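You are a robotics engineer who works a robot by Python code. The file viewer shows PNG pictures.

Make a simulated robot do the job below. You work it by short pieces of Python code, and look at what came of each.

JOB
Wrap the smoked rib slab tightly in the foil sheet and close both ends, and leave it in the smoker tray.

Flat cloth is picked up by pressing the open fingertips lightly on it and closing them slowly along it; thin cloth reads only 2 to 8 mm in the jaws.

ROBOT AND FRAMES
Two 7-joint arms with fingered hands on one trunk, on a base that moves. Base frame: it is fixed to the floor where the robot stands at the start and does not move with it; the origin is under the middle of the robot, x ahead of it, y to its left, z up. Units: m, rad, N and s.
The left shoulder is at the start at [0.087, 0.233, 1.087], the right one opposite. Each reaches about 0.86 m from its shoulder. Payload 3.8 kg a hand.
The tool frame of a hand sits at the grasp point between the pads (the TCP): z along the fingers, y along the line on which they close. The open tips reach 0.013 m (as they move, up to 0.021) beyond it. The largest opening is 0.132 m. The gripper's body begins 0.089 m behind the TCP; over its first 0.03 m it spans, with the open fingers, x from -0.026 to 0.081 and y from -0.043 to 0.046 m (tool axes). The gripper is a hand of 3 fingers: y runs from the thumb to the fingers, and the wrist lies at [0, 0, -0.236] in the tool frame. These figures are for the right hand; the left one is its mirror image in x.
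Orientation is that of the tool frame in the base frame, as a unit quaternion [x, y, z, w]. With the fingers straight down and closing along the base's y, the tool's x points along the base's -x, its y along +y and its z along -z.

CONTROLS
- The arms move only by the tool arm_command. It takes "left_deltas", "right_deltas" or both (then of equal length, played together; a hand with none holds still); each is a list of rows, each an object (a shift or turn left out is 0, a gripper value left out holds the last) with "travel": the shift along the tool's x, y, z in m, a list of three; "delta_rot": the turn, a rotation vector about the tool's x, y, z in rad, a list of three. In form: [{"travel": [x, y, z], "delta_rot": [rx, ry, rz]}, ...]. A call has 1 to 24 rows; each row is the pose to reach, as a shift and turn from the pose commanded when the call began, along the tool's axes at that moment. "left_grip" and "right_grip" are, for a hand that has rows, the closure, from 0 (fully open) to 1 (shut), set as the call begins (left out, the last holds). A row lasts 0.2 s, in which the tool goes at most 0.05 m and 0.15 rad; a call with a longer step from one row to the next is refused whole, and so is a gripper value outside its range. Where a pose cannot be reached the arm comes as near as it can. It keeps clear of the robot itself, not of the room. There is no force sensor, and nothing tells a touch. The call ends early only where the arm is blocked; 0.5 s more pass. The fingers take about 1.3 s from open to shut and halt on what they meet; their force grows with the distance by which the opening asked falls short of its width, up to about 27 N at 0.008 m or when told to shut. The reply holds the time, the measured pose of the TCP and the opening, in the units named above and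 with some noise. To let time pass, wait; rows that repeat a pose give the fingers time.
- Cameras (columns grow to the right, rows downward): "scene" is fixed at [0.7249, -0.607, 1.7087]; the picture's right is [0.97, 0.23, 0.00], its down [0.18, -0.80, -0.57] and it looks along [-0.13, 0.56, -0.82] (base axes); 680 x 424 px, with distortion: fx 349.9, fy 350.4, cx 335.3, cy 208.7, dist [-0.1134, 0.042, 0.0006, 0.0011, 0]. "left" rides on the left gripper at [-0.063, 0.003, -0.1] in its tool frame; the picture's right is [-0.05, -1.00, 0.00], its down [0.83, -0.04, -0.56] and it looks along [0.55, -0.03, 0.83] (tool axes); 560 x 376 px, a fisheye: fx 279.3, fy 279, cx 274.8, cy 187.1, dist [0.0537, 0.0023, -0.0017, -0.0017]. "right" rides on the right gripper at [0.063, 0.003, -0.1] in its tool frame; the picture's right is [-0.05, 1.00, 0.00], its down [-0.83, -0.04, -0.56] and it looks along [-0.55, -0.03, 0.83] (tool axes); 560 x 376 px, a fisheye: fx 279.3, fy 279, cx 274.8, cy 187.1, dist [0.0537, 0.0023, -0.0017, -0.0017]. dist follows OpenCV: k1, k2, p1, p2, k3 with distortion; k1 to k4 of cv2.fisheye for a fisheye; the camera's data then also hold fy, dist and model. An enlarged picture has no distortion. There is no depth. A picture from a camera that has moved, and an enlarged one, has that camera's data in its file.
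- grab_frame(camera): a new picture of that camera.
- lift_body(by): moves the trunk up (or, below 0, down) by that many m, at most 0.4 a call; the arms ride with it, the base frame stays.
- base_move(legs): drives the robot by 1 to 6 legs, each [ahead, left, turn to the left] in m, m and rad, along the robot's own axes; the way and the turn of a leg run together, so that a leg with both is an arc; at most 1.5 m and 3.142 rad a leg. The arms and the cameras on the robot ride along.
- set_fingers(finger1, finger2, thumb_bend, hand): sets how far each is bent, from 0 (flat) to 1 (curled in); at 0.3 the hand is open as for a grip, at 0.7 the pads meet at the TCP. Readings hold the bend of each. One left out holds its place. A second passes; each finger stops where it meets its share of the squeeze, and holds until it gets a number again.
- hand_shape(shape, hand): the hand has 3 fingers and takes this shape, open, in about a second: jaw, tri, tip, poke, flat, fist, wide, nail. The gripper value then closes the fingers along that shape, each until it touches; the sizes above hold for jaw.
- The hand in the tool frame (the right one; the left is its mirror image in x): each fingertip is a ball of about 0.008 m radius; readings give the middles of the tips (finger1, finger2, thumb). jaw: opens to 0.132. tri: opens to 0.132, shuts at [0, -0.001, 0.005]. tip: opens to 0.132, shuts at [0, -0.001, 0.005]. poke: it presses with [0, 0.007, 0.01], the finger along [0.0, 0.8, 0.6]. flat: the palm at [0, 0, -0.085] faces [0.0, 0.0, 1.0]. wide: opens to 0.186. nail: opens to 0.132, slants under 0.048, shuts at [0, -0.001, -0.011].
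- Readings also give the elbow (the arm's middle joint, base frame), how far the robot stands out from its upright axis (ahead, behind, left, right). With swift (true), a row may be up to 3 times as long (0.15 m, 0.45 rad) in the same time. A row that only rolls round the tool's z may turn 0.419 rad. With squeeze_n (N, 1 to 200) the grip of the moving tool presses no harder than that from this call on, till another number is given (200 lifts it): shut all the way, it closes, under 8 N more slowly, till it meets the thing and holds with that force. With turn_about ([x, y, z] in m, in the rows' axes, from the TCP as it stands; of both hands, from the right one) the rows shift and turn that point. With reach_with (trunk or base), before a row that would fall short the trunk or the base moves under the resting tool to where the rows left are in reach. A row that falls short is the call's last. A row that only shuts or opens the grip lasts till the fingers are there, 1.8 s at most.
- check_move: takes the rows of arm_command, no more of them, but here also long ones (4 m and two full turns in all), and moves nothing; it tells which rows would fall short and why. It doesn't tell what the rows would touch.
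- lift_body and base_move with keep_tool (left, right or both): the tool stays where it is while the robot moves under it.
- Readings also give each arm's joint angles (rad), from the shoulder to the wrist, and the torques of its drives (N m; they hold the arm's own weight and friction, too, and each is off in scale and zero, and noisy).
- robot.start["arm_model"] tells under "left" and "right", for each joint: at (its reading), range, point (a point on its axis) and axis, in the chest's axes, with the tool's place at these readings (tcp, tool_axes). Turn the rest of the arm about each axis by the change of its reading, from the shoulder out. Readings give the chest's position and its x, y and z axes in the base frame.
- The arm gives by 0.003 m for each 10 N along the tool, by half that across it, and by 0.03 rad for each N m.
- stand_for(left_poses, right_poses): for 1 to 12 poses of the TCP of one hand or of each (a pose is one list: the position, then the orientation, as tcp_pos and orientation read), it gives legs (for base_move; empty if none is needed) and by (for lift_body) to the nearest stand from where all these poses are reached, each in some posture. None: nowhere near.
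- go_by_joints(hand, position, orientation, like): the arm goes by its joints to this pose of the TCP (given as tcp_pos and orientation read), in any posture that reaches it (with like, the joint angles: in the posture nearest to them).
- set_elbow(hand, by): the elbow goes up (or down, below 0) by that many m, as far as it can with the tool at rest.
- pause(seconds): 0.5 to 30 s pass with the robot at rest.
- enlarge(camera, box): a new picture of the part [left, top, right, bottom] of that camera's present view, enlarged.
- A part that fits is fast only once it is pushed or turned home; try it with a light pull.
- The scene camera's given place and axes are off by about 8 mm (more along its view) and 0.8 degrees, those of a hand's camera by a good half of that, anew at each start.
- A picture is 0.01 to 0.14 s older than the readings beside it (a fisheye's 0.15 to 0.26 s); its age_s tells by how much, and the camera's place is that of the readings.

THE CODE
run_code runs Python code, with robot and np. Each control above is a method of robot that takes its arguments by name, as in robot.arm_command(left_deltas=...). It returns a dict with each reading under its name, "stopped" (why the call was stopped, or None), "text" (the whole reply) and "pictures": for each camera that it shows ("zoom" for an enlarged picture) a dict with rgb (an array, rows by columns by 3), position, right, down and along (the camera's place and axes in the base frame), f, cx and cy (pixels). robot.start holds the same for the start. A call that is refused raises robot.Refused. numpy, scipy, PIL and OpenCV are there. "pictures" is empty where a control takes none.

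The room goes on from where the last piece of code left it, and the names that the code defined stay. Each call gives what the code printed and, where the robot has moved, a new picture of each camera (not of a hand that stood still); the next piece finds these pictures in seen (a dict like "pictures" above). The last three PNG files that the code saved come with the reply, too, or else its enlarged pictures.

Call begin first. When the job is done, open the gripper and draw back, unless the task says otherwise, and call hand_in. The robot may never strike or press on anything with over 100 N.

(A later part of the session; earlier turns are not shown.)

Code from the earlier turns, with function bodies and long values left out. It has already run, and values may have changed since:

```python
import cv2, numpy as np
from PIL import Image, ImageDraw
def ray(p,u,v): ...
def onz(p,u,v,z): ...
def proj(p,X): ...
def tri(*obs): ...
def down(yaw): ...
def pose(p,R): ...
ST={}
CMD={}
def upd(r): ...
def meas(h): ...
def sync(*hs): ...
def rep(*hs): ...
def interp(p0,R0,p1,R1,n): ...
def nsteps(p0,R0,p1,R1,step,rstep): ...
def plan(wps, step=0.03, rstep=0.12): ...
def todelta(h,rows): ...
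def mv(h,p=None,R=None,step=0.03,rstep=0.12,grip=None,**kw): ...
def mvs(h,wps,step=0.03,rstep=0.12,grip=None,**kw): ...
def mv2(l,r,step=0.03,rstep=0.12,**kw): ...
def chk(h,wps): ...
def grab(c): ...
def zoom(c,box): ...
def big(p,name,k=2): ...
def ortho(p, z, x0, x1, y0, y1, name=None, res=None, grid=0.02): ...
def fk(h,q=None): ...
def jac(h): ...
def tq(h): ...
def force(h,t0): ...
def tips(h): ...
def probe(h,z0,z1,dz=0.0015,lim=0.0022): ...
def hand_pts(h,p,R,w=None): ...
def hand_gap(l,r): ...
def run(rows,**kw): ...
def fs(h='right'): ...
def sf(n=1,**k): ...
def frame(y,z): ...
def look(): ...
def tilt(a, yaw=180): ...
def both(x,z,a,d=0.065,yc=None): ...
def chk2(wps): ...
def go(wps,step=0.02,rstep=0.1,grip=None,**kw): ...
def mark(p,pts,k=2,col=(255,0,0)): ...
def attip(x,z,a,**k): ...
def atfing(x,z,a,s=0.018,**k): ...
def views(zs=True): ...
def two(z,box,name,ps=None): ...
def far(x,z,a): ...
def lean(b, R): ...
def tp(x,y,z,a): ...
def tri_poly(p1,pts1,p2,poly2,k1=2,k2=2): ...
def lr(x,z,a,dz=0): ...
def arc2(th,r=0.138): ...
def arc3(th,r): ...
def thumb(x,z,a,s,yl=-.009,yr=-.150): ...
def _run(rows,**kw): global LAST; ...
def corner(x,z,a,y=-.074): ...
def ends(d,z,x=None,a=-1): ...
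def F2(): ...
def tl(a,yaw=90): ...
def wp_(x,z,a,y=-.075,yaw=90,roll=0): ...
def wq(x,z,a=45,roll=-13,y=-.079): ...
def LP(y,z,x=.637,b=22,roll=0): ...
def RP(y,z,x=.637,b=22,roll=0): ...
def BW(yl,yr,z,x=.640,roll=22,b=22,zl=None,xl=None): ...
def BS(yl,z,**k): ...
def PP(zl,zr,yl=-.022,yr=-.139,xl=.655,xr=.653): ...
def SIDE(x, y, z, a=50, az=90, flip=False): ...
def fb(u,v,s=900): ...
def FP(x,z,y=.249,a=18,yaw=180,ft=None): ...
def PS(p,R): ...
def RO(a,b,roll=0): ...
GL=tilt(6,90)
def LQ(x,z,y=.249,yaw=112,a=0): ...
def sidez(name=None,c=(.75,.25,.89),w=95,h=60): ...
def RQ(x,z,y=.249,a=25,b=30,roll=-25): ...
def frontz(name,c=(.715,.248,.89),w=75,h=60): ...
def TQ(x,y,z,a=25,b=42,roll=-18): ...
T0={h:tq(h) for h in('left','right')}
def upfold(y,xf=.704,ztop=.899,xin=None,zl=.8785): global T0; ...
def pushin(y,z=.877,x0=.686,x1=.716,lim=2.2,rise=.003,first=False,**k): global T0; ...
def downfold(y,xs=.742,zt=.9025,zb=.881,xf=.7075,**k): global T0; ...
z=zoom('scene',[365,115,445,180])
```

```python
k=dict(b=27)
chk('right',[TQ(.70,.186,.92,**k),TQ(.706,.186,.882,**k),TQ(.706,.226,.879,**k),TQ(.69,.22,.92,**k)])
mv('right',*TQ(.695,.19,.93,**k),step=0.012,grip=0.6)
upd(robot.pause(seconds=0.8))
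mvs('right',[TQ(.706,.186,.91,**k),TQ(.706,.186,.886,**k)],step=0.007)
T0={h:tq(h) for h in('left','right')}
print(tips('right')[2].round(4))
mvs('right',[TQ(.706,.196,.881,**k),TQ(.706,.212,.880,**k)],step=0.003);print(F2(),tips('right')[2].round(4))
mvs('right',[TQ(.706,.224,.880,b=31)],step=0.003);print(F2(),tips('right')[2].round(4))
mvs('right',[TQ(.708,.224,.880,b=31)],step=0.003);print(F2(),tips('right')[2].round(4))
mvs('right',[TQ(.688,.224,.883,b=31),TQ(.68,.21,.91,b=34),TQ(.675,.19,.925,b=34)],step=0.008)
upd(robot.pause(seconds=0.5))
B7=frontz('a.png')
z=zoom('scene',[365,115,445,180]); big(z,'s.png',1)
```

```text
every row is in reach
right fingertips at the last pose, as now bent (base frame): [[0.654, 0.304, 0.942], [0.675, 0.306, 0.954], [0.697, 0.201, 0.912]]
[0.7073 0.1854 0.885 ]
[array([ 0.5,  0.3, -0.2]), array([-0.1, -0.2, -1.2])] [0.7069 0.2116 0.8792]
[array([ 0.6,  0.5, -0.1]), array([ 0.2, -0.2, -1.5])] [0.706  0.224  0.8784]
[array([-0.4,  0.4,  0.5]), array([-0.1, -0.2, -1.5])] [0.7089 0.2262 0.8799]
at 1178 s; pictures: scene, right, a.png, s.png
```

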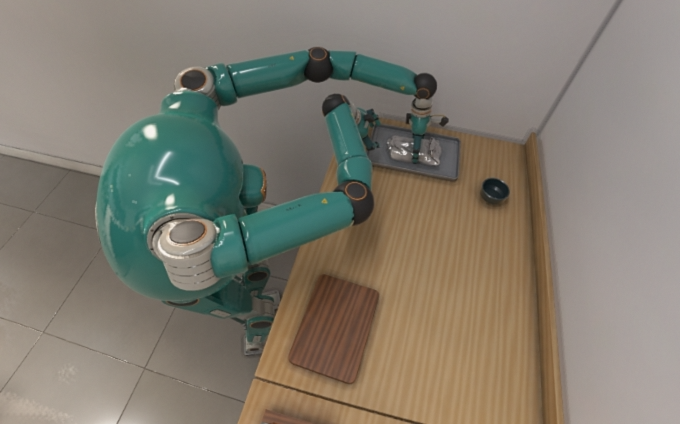

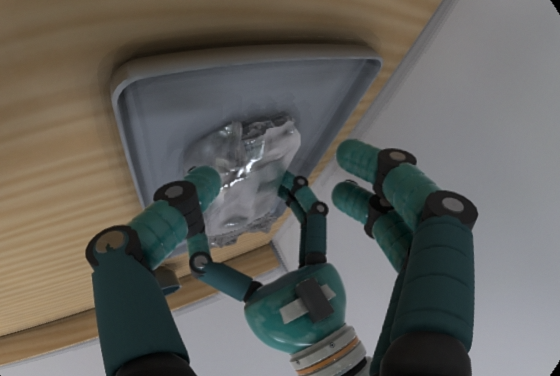

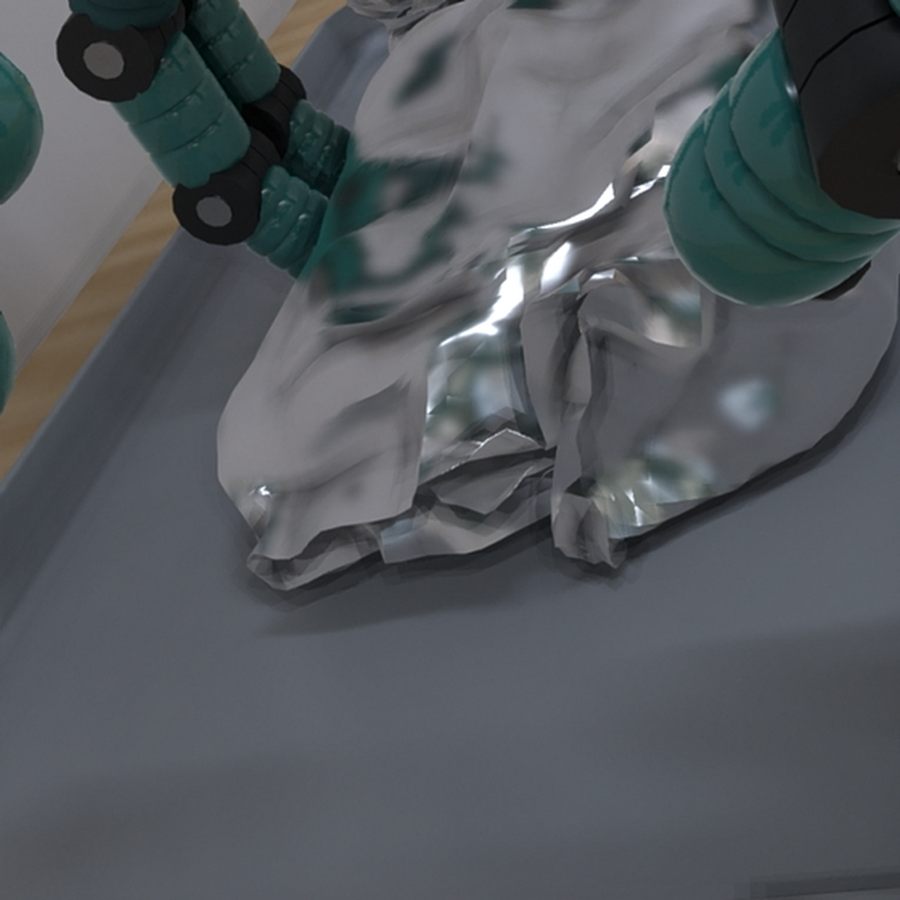

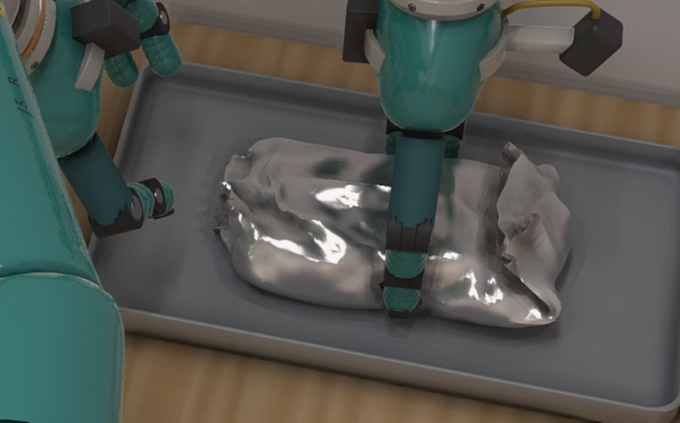

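```python
downfold(.246,xs=.733,zt=.905,zb=.880,xf=.707)
pushin(.236,z=.882,rise=-.002,x1=.7085,lim=1.2)
pushin(.264,z=.881,rise=-.002,x1=.7085,lim=1.2)
mv('right',*TQ(.68,.245,.91),step=0.01)
mv('right',*RQ(.665,.925,y=.222),step=0.01,grip=0.25)
upd(robot.pause(seconds=0.8))
B5=frontz('a.png')
mv('right',*RQ(.645,.905,y=.222,a=38,b=22),step=0.008)
upd(robot.pause(seconds=0.5))
print(tips('right').round(3))
B6=frontz('b.png',w=60,h=48)
z=zoom('scene',[365,115,445,180]); big(z,'s.png',1)
```

```text
[array([-0.2,  0.2,  0.2]), array([-0.3, -0.4,  0.5])] [0.7298 0.247  0.9058]
[array([-1. ,  0.2,  0.7]), array([-0.3, -0.6,  0.7])] [0.718  0.2472 0.9034]
[array([-0.2,  0.2, -0. ]), array([0.5, 2.1, 0. ])] [0.7063 0.2475 0.8789]
0.236 [(0.701, -0.1, 0.2), (0.704, 0.1, -0.1), (0.707, 1.0, 0.1), (0.71, 0.3, -1.0)] [0.7102 0.2378 0.8797]
0.264 [(0.701, 0.0, 0.2), (0.704, -0.1, 0.5), (0.707, -0.1, -0.0), (0.71, -0.1, -0.2)] [0.7102 0.2667 0.8803]
[[0.619 0.274 0.9  ]
 [0.635 0.279 0.916]
 [0.665 0.169 0.898]]
at 1205 s; pictures: scene, right, a.png, b.png, s.png
```

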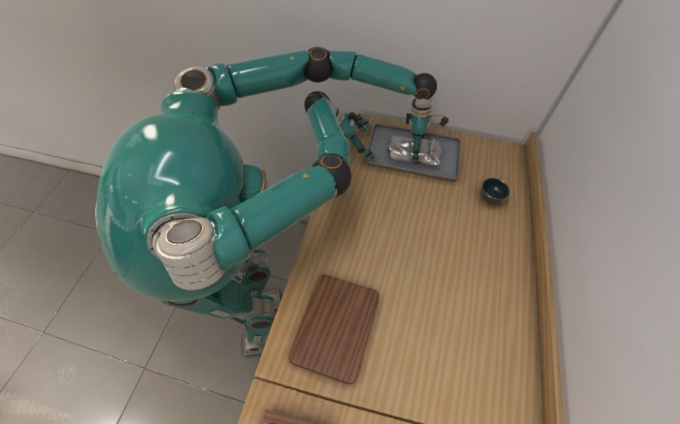

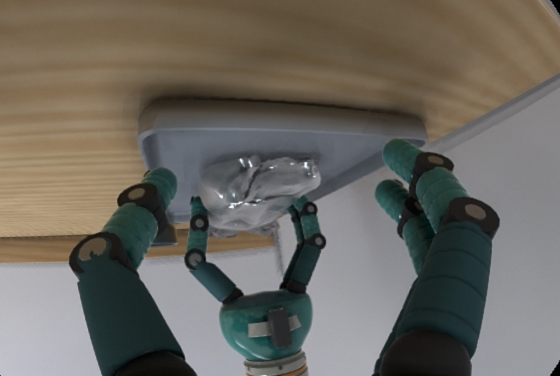

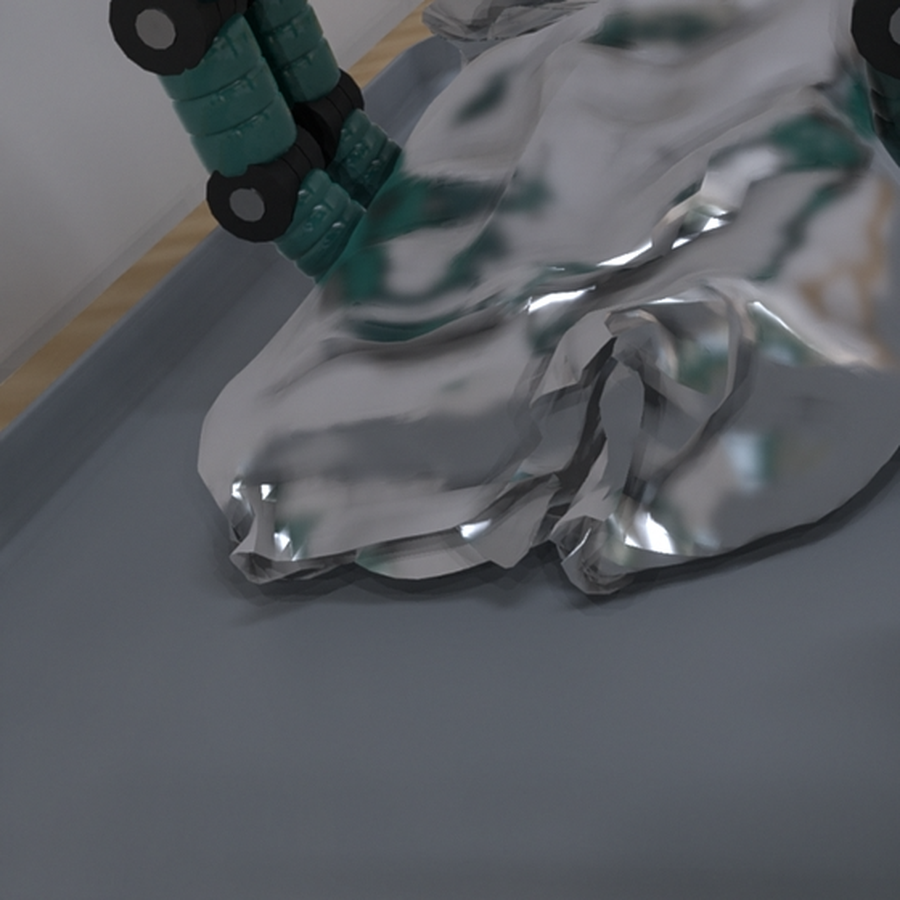

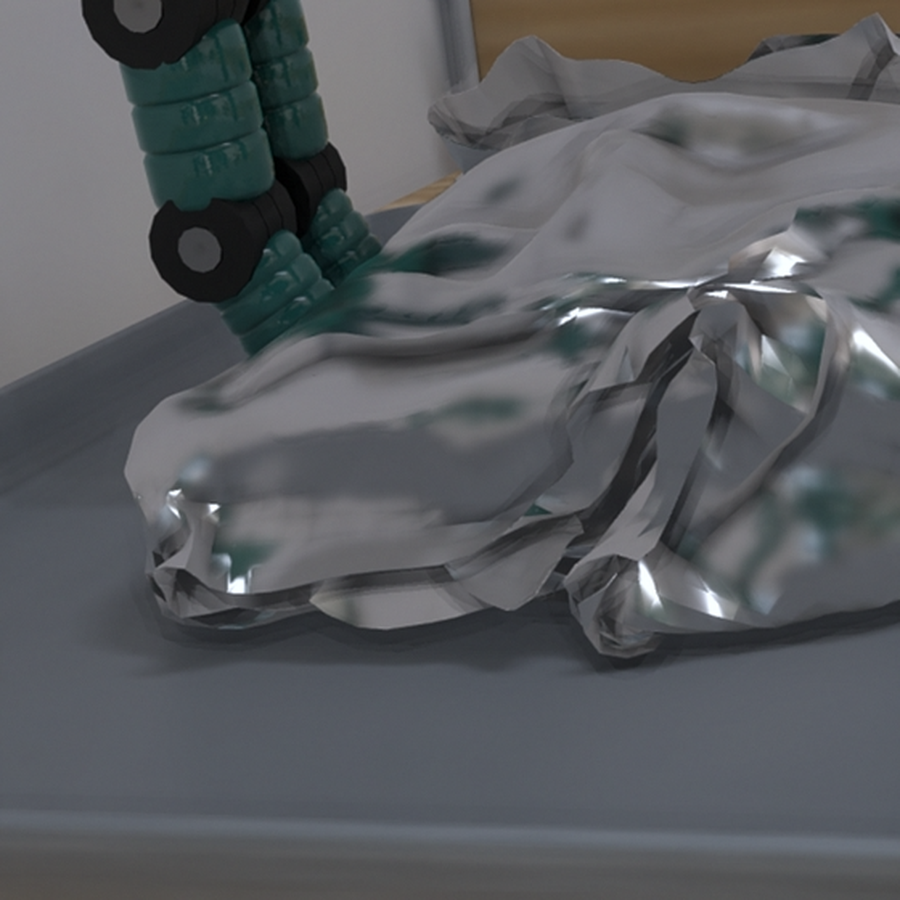

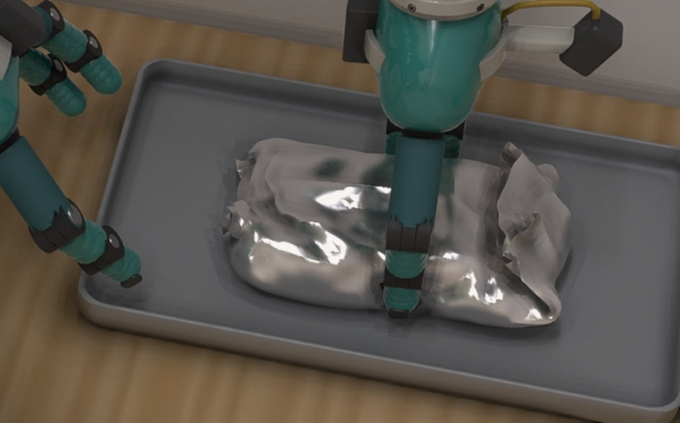

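```python
mvs('right',[RQ(.645,.935,y=.21,a=35,b=28),([.67,.13,.985],RO(25,35,-40)),SIDE(.74,.09,.965,45,80),SIDE(.80,.09,.935,45,90)],step=0.02,grip=0.0)
mv('left',CMD['left'][0],GL,grip=0.17,squeeze_n=10)
upd(robot.pause(seconds=0.6))
mv('left',[.80,.247,.94],GL,step=0.012)
mv('left',[.80,.247,1.0],tilt(10,90),step=0.02)
upd(robot.base_move(legs=[[0,0,-0.2]],keep_tool='both'));sync('left','right');rep('left','right')
S1=sidez('a.png',c=(.79,.25,.89),w=115,h=70)
Lz=zoom('left',[150,0,400,260])
ortho(Lz,0.895,0.68,0.90,0.17,0.33,'b.png')
```

```text
err left [-0.0023  0.0004 -0.0037] 0.005
left p [0.7982 0.2472 0.9962] y [-0.     1.     0.002] z [ 0.169  0.002 -0.986] w 0.1086 elb [0.4638 0.2827 1.2376] q [ 1.962  1.157 -1.593  1.236 -1.309  1.349 -1.34 ]
right p [0.8025 0.09   0.9344] y [-1.     0.001 -0.007] z [ 0.006  0.705 -0.709] w 0.1314 elb [ 0.6954 -0.3564  1.123 ] q [ 1.723  0.506 -1.281  1.213  1.752 -0.764 -1.953]
t 1215.4 stop None base [0.2605, -0.1968, 0.245] out [0.695, 0.28, 0.497, 0.323] trunk [-0.44, 0.042]
at 1215 s; pictures: scene, right, left, a.png, b.png
```

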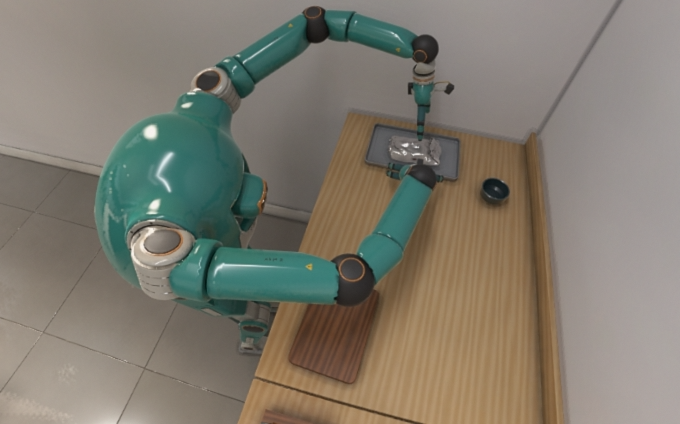

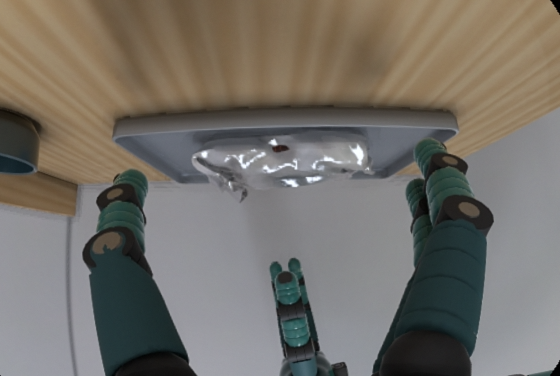

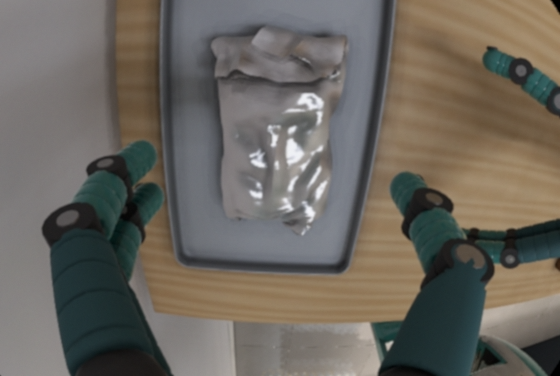

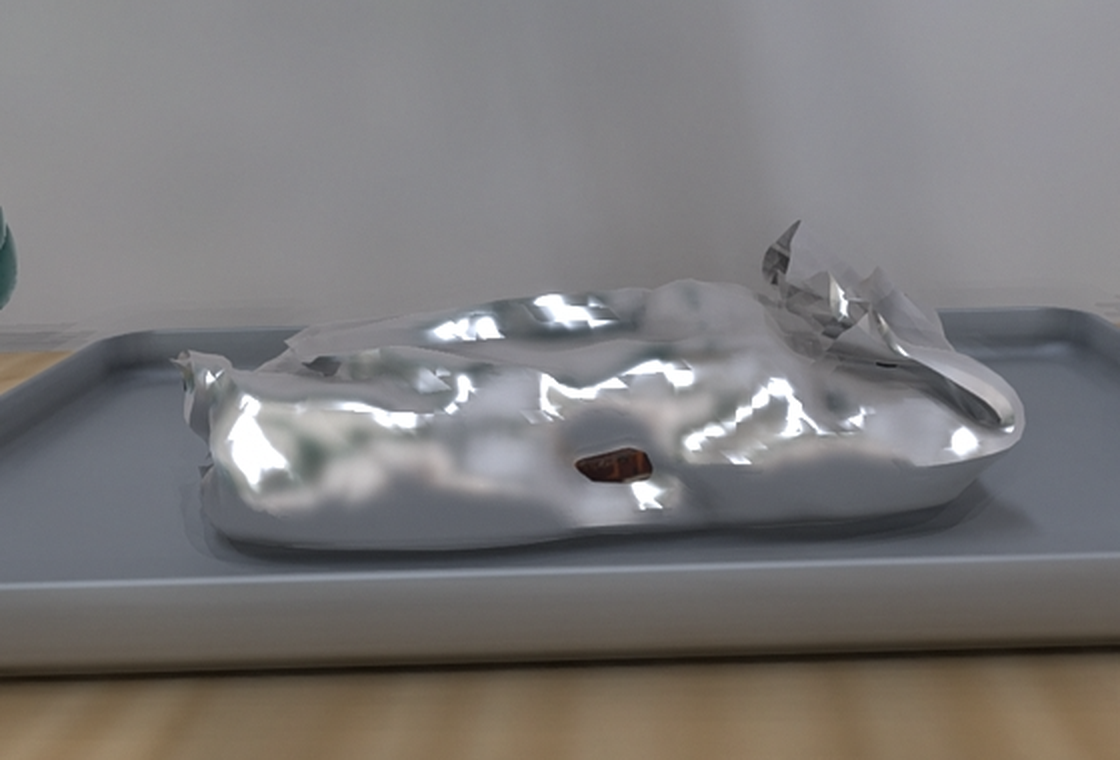

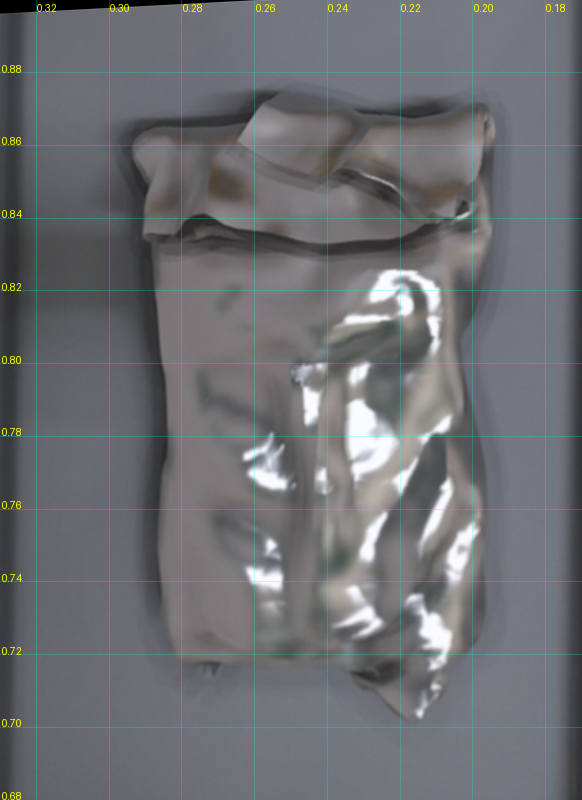

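```python
def LQ(x,z,y=.246,yaw=90,a=0):
    R=tilt(a,yaw);return (np.array([x,y,z])-R.apply([0,0,.005]),R)
chk('left',[LQ(.85,.94,a=5),LQ(.85,.90,a=5),LQ(.775,.94)])
def press(x,y=.246,z0=.918,z1=.903,lim=3.0,a=0,yaw=90,dx=0):
    mv('left',*LQ(x+dx,.935,y,yaw,a),step=0.015)
    mv('left',*LQ(x,z0,y,yaw,a),step=0.005)
    t0=tq('left');log=[]
    for z in np.arange(z0-.003,z1-1e-4,-.003):
        mv('left',*LQ(x,z,y,yaw,a),step=0.003);F=force('left',t0);log.append((round(float(z),3),round(float(F[2]),1),round(float(tips('left')[:,2].min()),4)))
        if F[2]>lim: break
    print(x,y,log,'elbow y',round(ST['left_elbow'][1],3))
    mv('left',*LQ(x,.93,y,yaw,a),step=0.008)
mv('left',*LQ(.83,.95,a=5),step=0.02,grip=0.88)
upd(robot.pause(seconds=1.0))
press(.847,a=4,z0=.921,z1=.903,dx=.004,lim=4)
mv('left',*LQ(.85,.935,a=4),grip=0.62);upd(robot.pause(seconds=0.6))
press(.848,y=.245,a=4,z0=.918,z1=.900,dx=.003,lim=4)
mv('left',*LQ(.83,.96,a=4),step=0.015)
S1=sidez('a.png',c=(.79,.25,.89),w=115,h=70)
```

```text
every row is in reach
left fingertips at the last pose, as now bent (base frame): [[0.787, 0.306, 0.941], [0.763, 0.307, 0.941], [0.775, 0.18, 0.942]]
0.847 0.246 [(0.918, 1.8, 0.9185), (0.915, 0.7, 0.9166), (0.912, 0.8, 0.9125), (0.909, 1.5, 0.9086), (0.906, 0.9, 0.9063), (0.903, 2.9, 0.9045)] elbow y 0.22
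0.848 0.245 [(0.915, -0.8, 0.9142), (0.912, 0.5, 0.912), (0.909, 0.5, 0.9089), (0.906, 0.6, 0.9049), (0.903, 0.4, 0.9025), (0.9, 2.3, 0.9016)] elbow y 0.221
at 1233 s; pictures: scene, left, a.png
```

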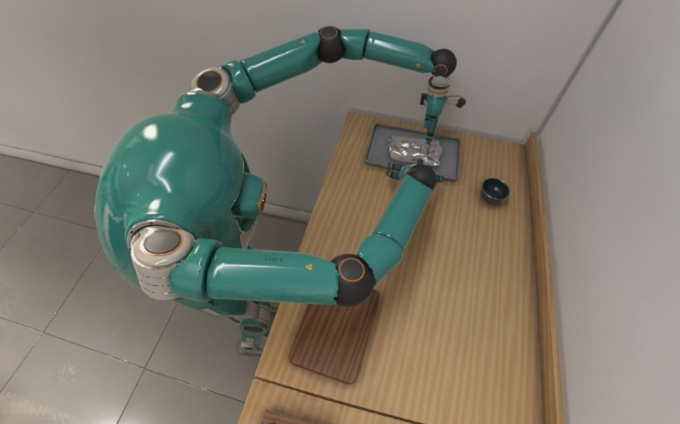

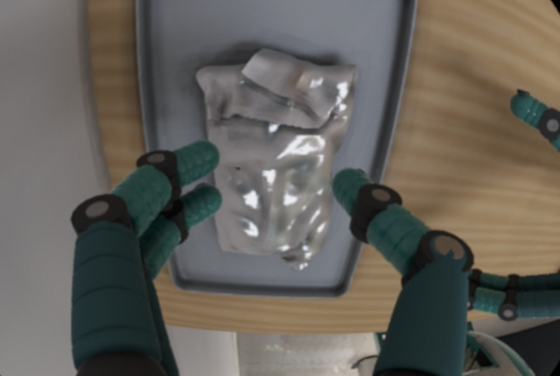

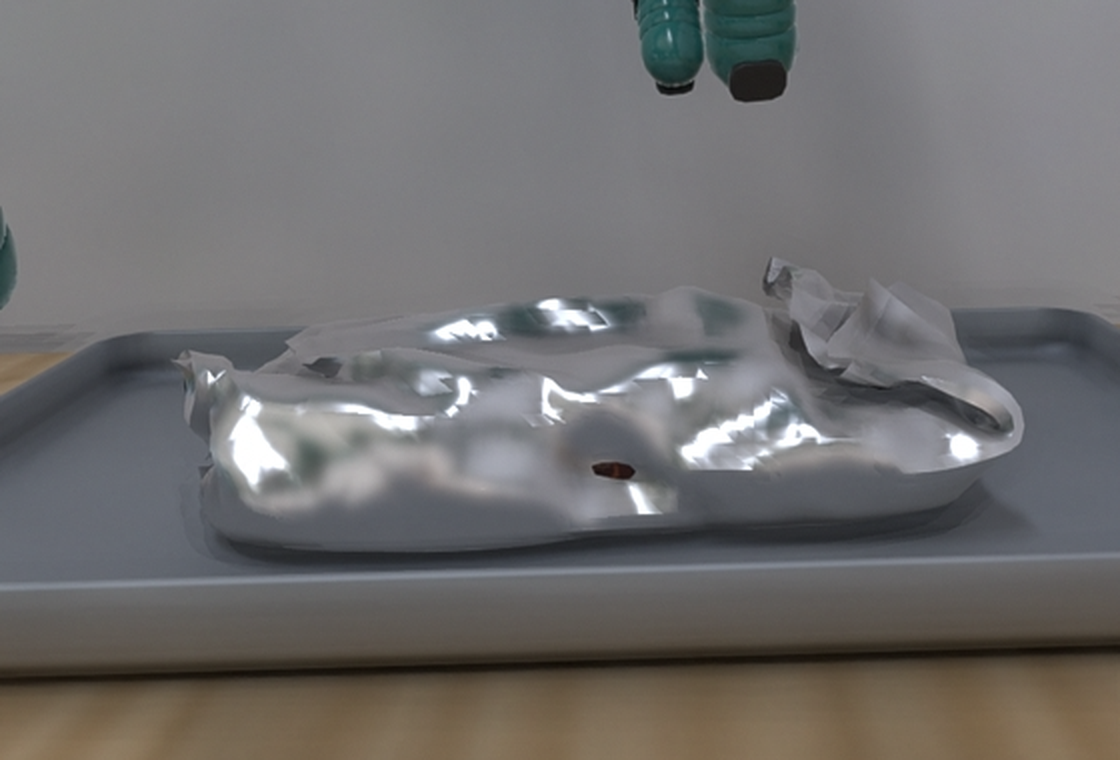

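```python
mv('left',*LQ(.815,.94),step=0.015,grip=0.8);upd(robot.pause(seconds=0.5))
press(.812,z0=.915,z1=.903,lim=2.0)
press(.778,z0=.915,z1=.903,lim=2.0)
mv('left',*LQ(.85,.935,a=4),step=0.02,grip=0.93);upd(robot.pause(seconds=0.5))
press(.853,y=.243,a=4,z0=.915,z1=.900,lim=4.5)
mv('left',*LQ(.82,.99,a=8),step=0.015,grip=0.2)
upd(robot.pause(seconds=0.5))
S1=sidez('a.png',c=(.79,.25,.89),w=115,h=70)
Lz=zoom('left',[150,20,400,290])
Image.fromarray(Lz['rgb']).resize((900,900),Image.LANCZOS).save('b.png')
```

```text
0.812 0.246 [(0.912, 0.4, 0.9113), (0.909, 0.0, 0.9089), (0.906, -0.6, 0.9048), (0.903, 0.0, 0.9026)] elbow y 0.243
0.778 0.246 [(0.912, -0.5, 0.9114), (0.909, -0.2, 0.9096), (0.906, 0.8, 0.9062), (0.903, -0.1, 0.9035)] elbow y 0.275
0.853 0.243 [(0.912, -1.2, 0.9108), (0.909, -1.2, 0.9092), (0.906, -0.5, 0.9043), (0.903, 4.7, 0.9038)] elbow y 0.208
at 1254 s; pictures: scene, left, a.png, b.png
```

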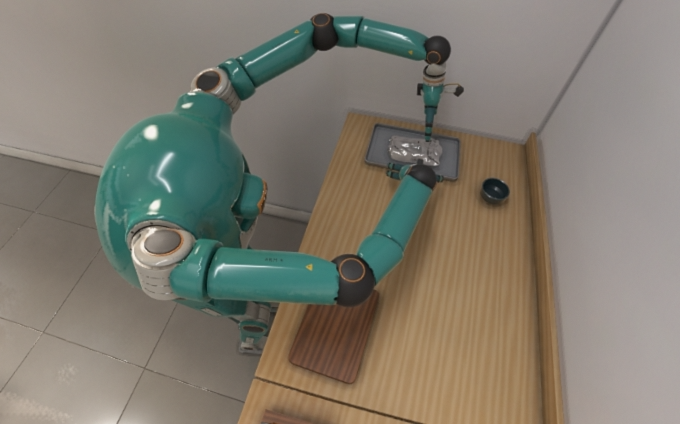

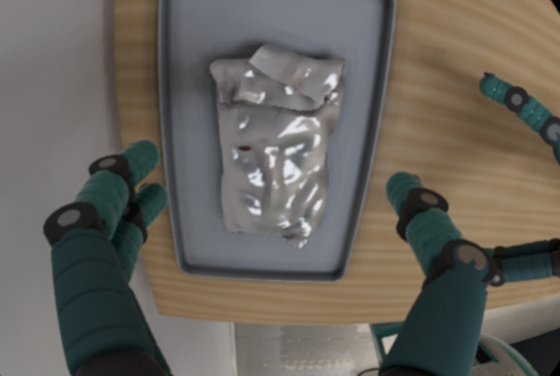

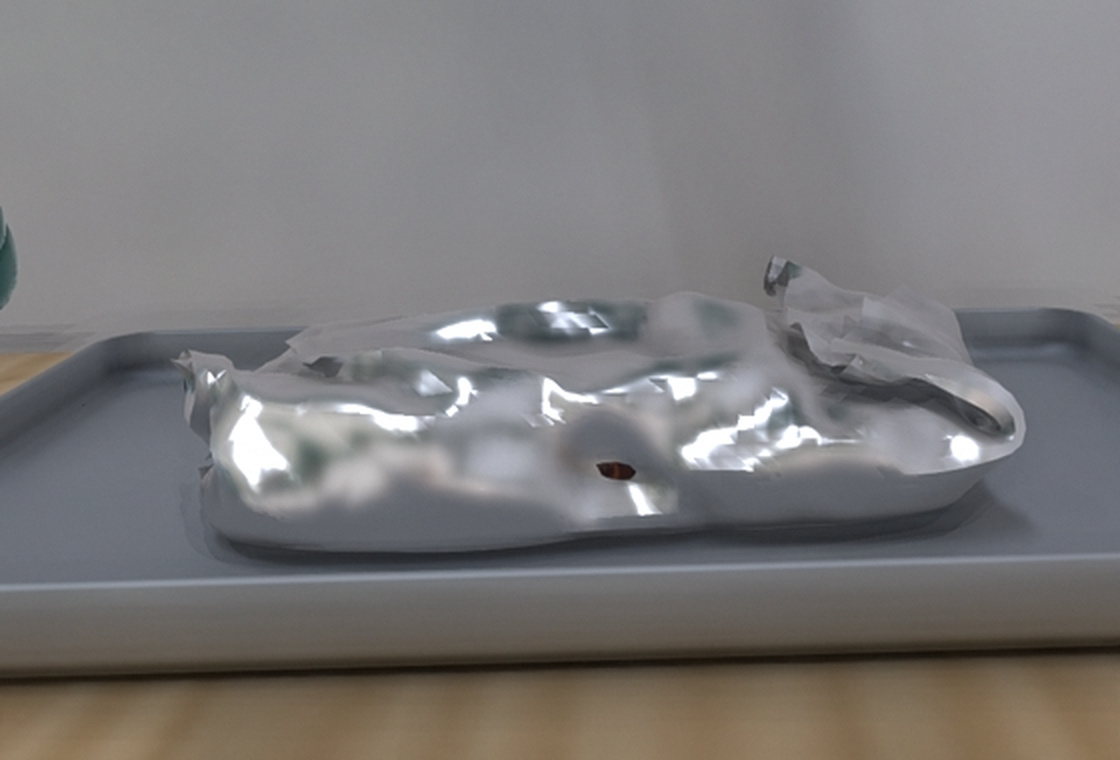

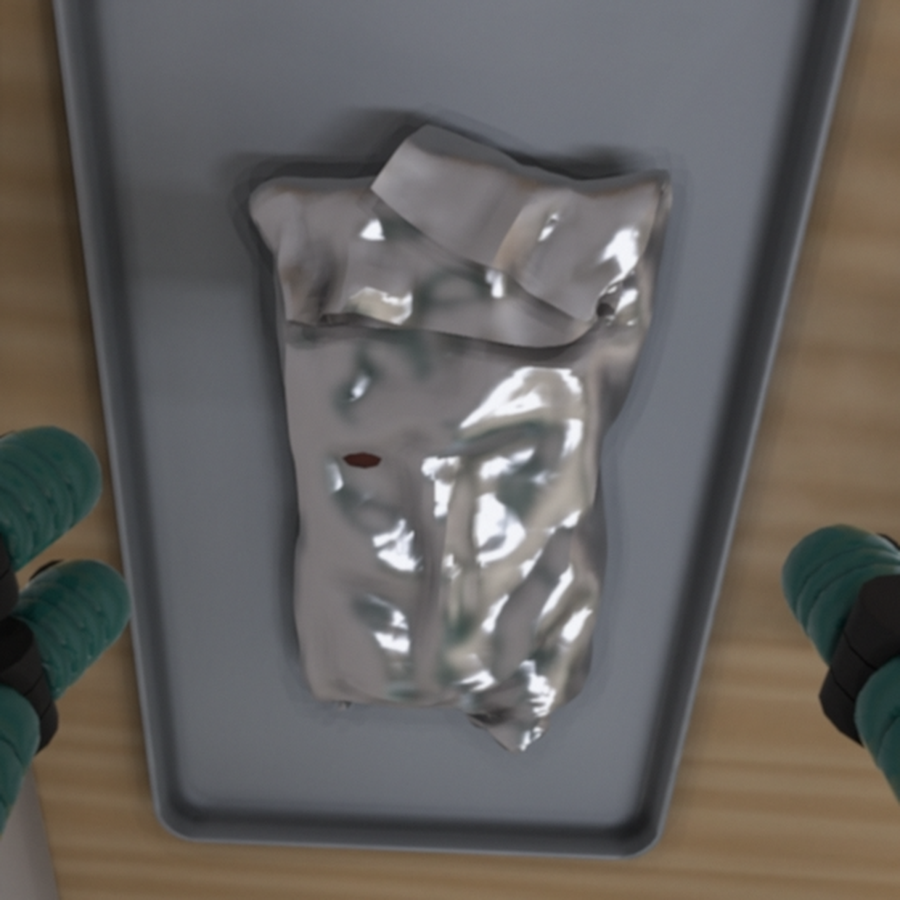

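```python
def leftz(name,c,w=90,h=70):
    P=grab('left');uv=proj(P,np.array([c]))[0]
    q=zoom('left',[max(0,uv[0]-w),max(0,uv[1]-h),min(559,uv[0]+w),min(375,uv[1]+h)]);Image.fromarray(q['rgb']).resize((900,900),Image.LANCZOS).save(name);return q
r=chk('left',[([.87,.246,.94],tilt(4,90))])
mv('left',[.865,.246,.94],tilt(5,90),step=0.02,grip=0.1)
upd(robot.pause(seconds=0.5));rep('left')
F1=leftz('a.png',(.86,.245,.885),w=110,h=80)
mv('left',[.82,.25,.97],tilt(6,120),step=0.02)
mv('left',[.80,.262,.95],lean(8,tilt(4,178)),step=0.02)
upd(robot.pause(seconds=0.5));rep('left')
F2_=leftz('b.png',(.79,.27,.885),w=160,h=90)
```

```text
every row is in reach
left fingertips at the last pose, as now bent (base frame): [[0.882, 0.305, 0.936], [0.858, 0.304, 0.934], [0.87, 0.182, 0.936]]
 err left [ 0.0014 -0.0047  0.0009] 0.009
left p [0.8664 0.2417 0.9412] y [0.002 1.    0.   ] z [ 0.082 -0.    -0.997] w 0.1176 elb [0.5513 0.1871 1.1835] q [ 1.876  0.714 -1.59   0.48  -1.26   1.449 -1.669]
t 1255.6 stop None base [0.2605, -0.1968, 0.245] out [0.771, 0.28, 0.374, 0.323] trunk [-0.44, 0.042]
left p [0.8001 0.2605 0.9508] y [-0.997  0.026 -0.068] z [ 0.064 -0.143 -0.988] w 0.1176 elb [0.4894 0.2708 1.2067] q [ 1.885  1.047 -1.655  0.935 -1.093  1.388 -0.047]
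t 1259.6 stop None base [0.2605, -0.1968, 0.245] out [0.715, 0.28, 0.473, 0.323] trunk [-0.44, 0.042]
at 1260 s; pictures: scene, left, a.png, b.png
```

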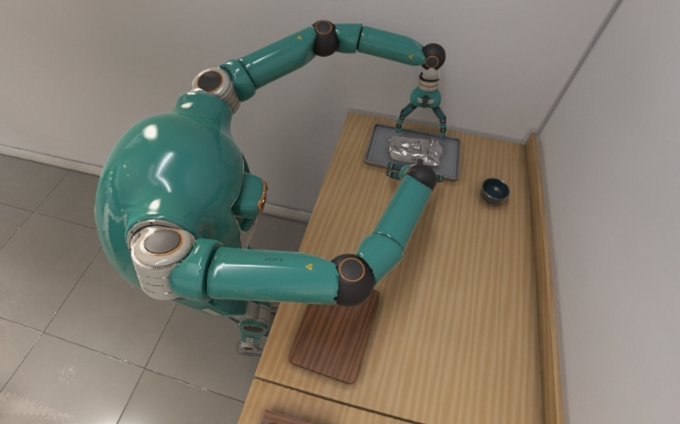

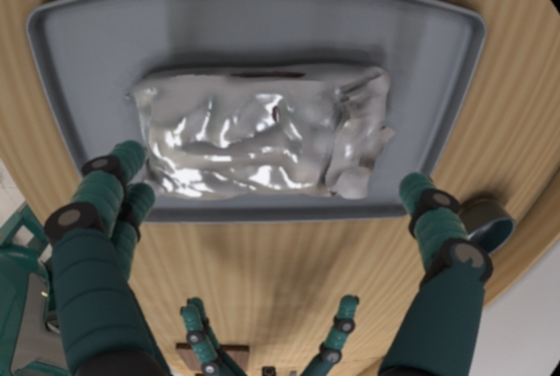

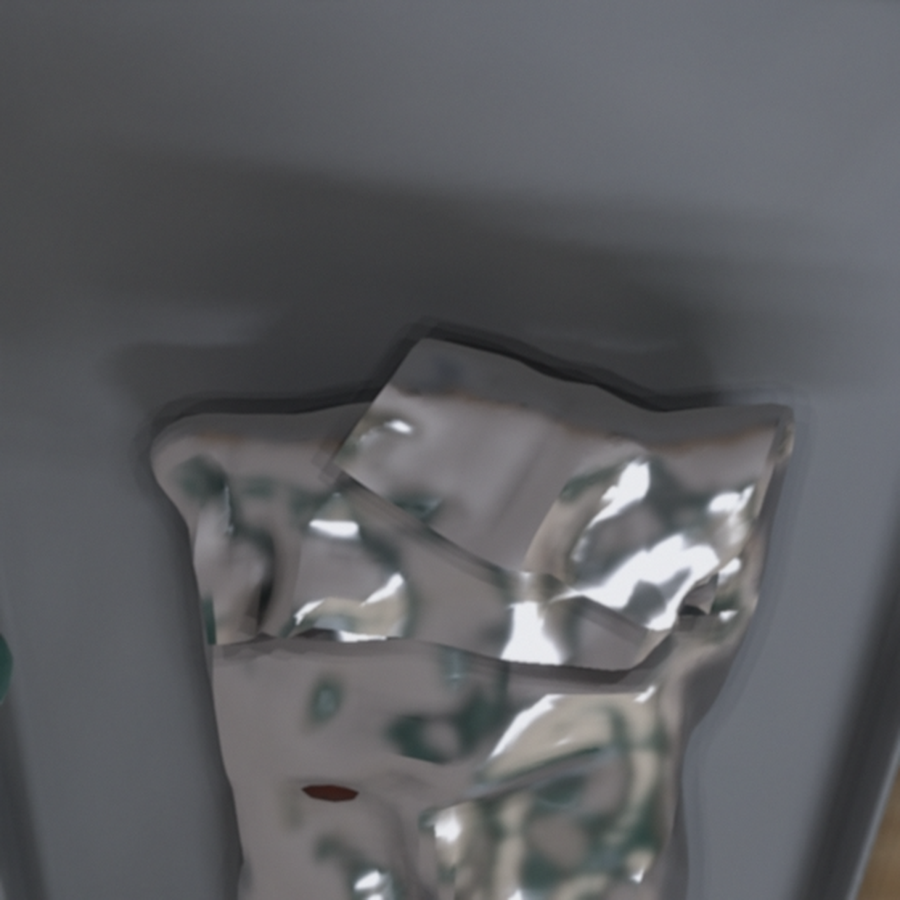

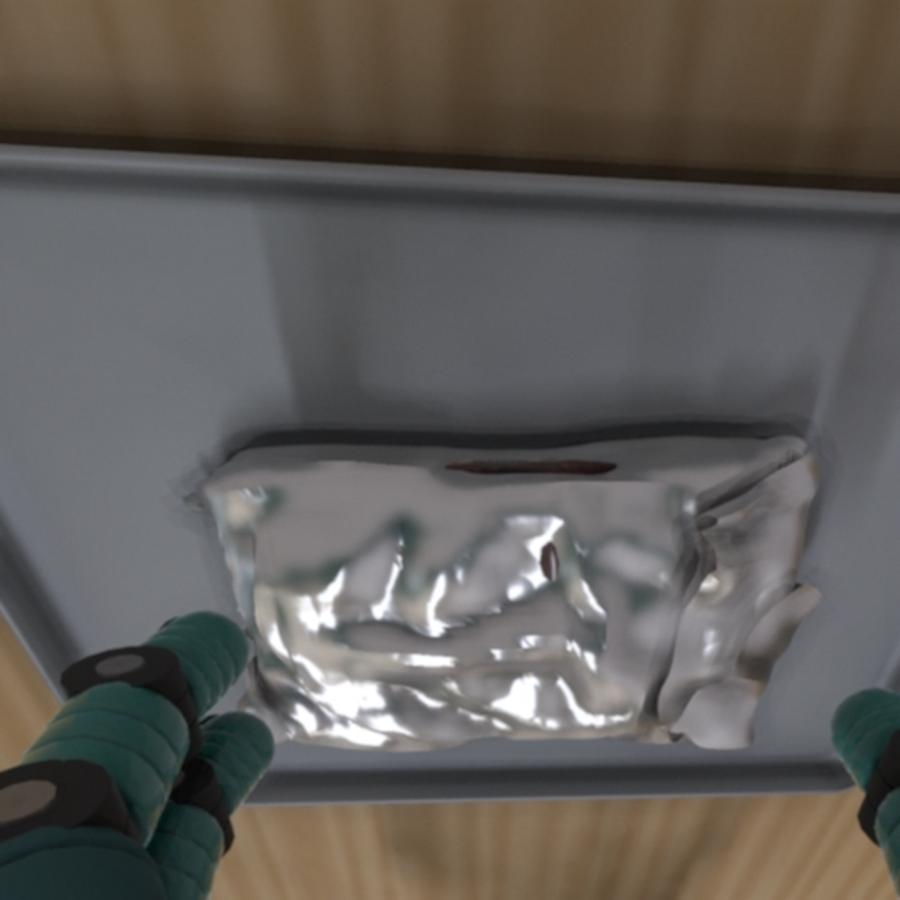

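```python
mv('left',[.81,.25,.96],tilt(4,130),step=0.02)
mv('left',*LQ(.797,.94,y=.2445),step=0.02,grip=0.63);upd(robot.pause(seconds=0.8))
print(tips('left').round(4))
press(.797,y=.2445,z0=.912,z1=.897,lim=1.5)
mv('left',[.81,.25,.96],tilt(4,130),step=0.02,grip=0.1)
mv('left',[.80,.262,.95],lean(10,tilt(4,178)),step=0.02)
upd(robot.pause(seconds=0.5));rep('left')
F2_=leftz('b.png',(.79,.27,.885),w=160,h=90)
S1=sidez('a.png',c=(.79,.25,.89),w=115,h=70)
```

```text
[[0.8076 0.2743 0.9396]
 [0.7839 0.2742 0.9395]
 [0.7961 0.2082 0.9406]]
0.797 0.2445 [(0.909, -0.3, 0.9088), (0.906, -1.0, 0.9068), (0.903, -1.0, 0.9037), (0.9, 0.6, 0.9008), (0.897, 4.2, 0.9006)] elbow y 0.261
left p [0.7998 0.2617 0.9505] y [-0.997  0.021 -0.071] z [ 0.067 -0.171 -0.983] w 0.1194 elb [0.4887 0.2714 1.2049] q [ 1.854  1.049 -1.606  0.915 -1.094  1.405 -0.061]
t 1274.3 stop None base [0.2605, -0.1968, 0.245] out [0.714, 0.28, 0.475, 0.323] trunk [-0.44, 0.042]
at 1274 s; pictures: scene, b.png, a.png
```

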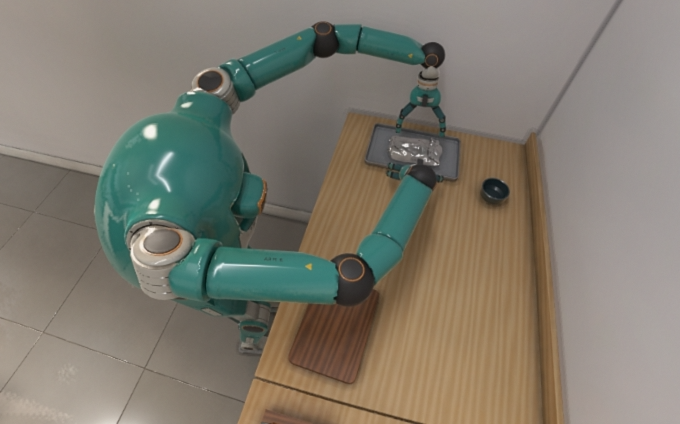

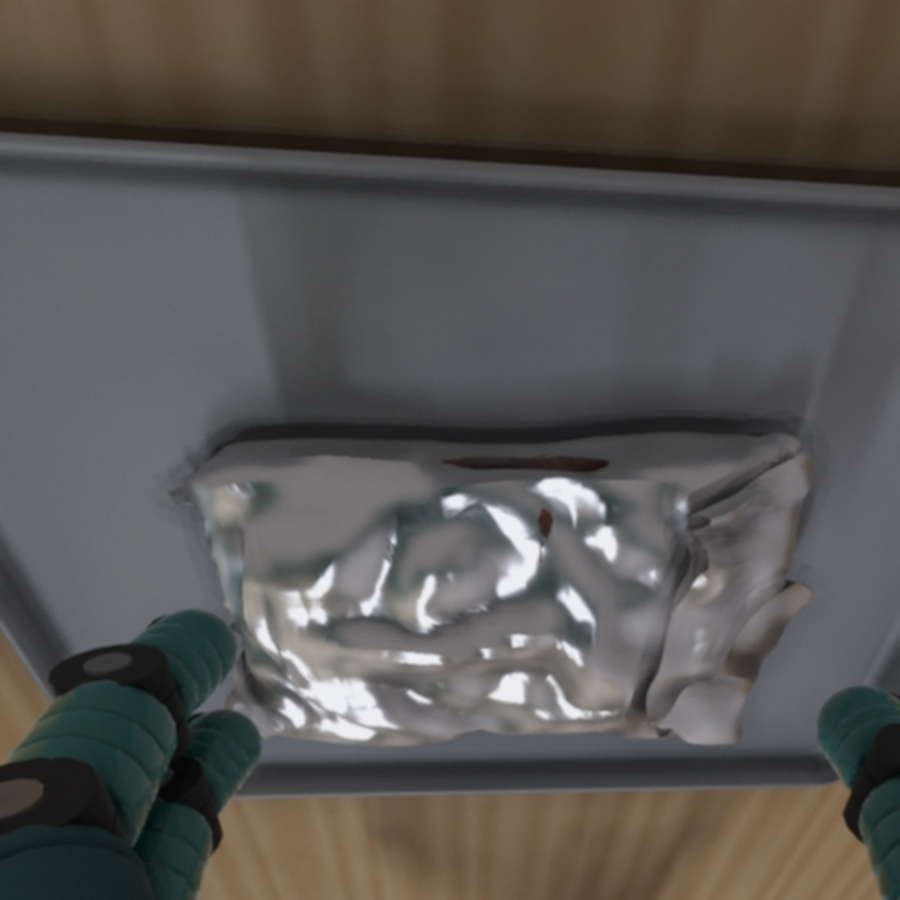

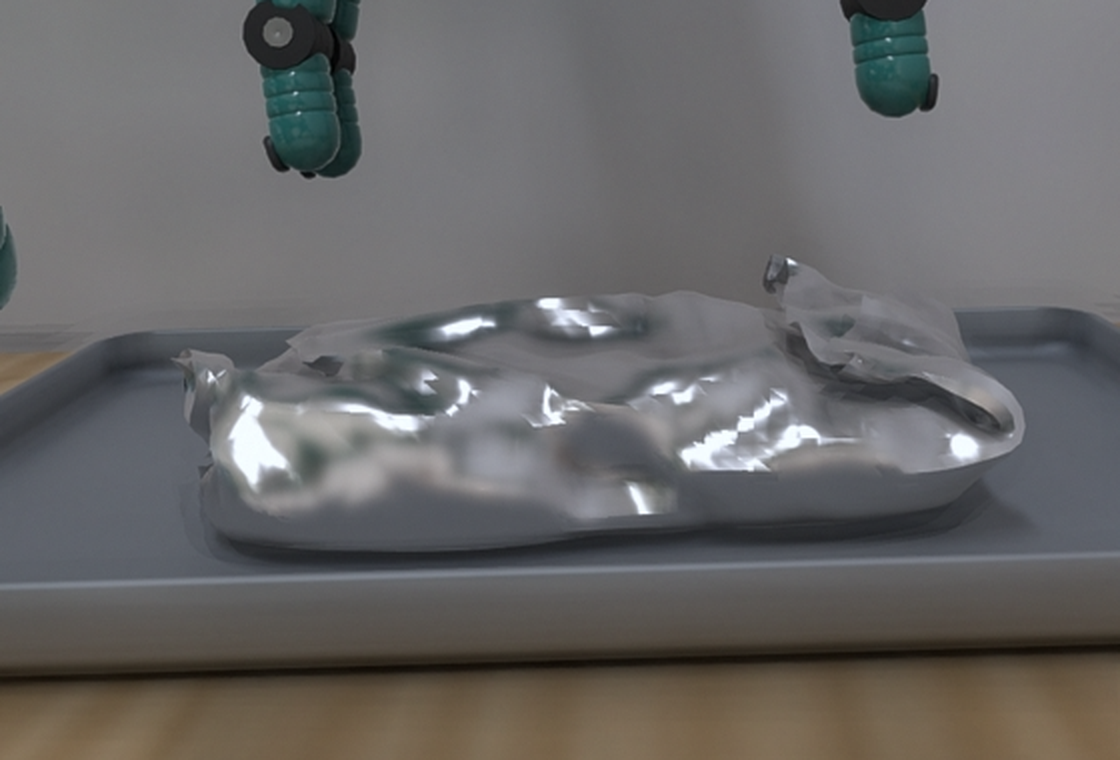

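```python
mv('left',[.81,.25,.96],tilt(4,130),step=0.02)
mv('left',*LQ(.797,.945,y=.24),step=0.02,grip=0.63);upd(robot.pause(seconds=0.8))
p,R=meas('left');TF=R.inv().apply(tips('left')-p);ft=TF[:2].mean(0)
def LF(x,y,z,b=10):
    R=lean(b,down(90));return (np.array([x,y,z])-R.apply(ft),R)
mv('left',*LF(.797,.270,.92),step=0.01)
mv('left',*LF(.797,.270,.909),step=0.004)
t0=tq('left');print(tips('left').round(4))
mv('left',*LF(.797,.272,.9025),step=0.003);print(force('left',t0).round(1),tips('left')[:2].mean(0).round(4))
mv('left',*LF(.797,.280,.8995),step=0.002);print(force('left',t0).round(1),tips('left')[:2].mean(0).round(4))
mv('left',*LF(.797,.285,.897),step=0.002);print(force('left',t0).round(1),tips('left')[:2].mean(0).round(4))
mv('left',*LF(.797,.285,.93),step=0.008)
mv('left',[.81,.25,.96],tilt(4,130),step=0.02,grip=0.1)
mv('left',[.80,.266,.945],lean(12,tilt(4,178)),step=0.02)
upd(robot.pause(seconds=0.5));rep('left')
F2_=leftz('b.png',(.79,.27,.885),w=160,h=90)
S1=sidez('a.png',c=(.79,.25,.89),w=115,h=70)
```

```text
[[0.8086 0.2692 0.9078]
 [0.7842 0.2684 0.9087]
 [0.7969 0.2029 0.922 ]]
[-0.4  0.2  0.9] [0.7958 0.2699 0.901 ]
 err left [-0.0025 -0.0031  0.0017] 0.007
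[-0.1  0.4 -0.3] [0.7942 0.2762 0.9014]
[ 1.3 -0.6  1.6] [0.7965 0.2823 0.8985]
left p [0.8008 0.2641 0.9457] y [-0.997  0.02  -0.072] z [ 0.066 -0.208 -0.976] w 0.1181 elb [0.4894 0.2689 1.197 ] q [ 1.841  1.037 -1.606  0.86  -1.054  1.417 -0.11 ]
t 1289.4 stop None base [0.2605, -0.1968, 0.245] out [0.715, 0.28, 0.473, 0.323] trunk [-0.44, 0.042]
at 1289 s; pictures: scene, left, b.png, a.png
```

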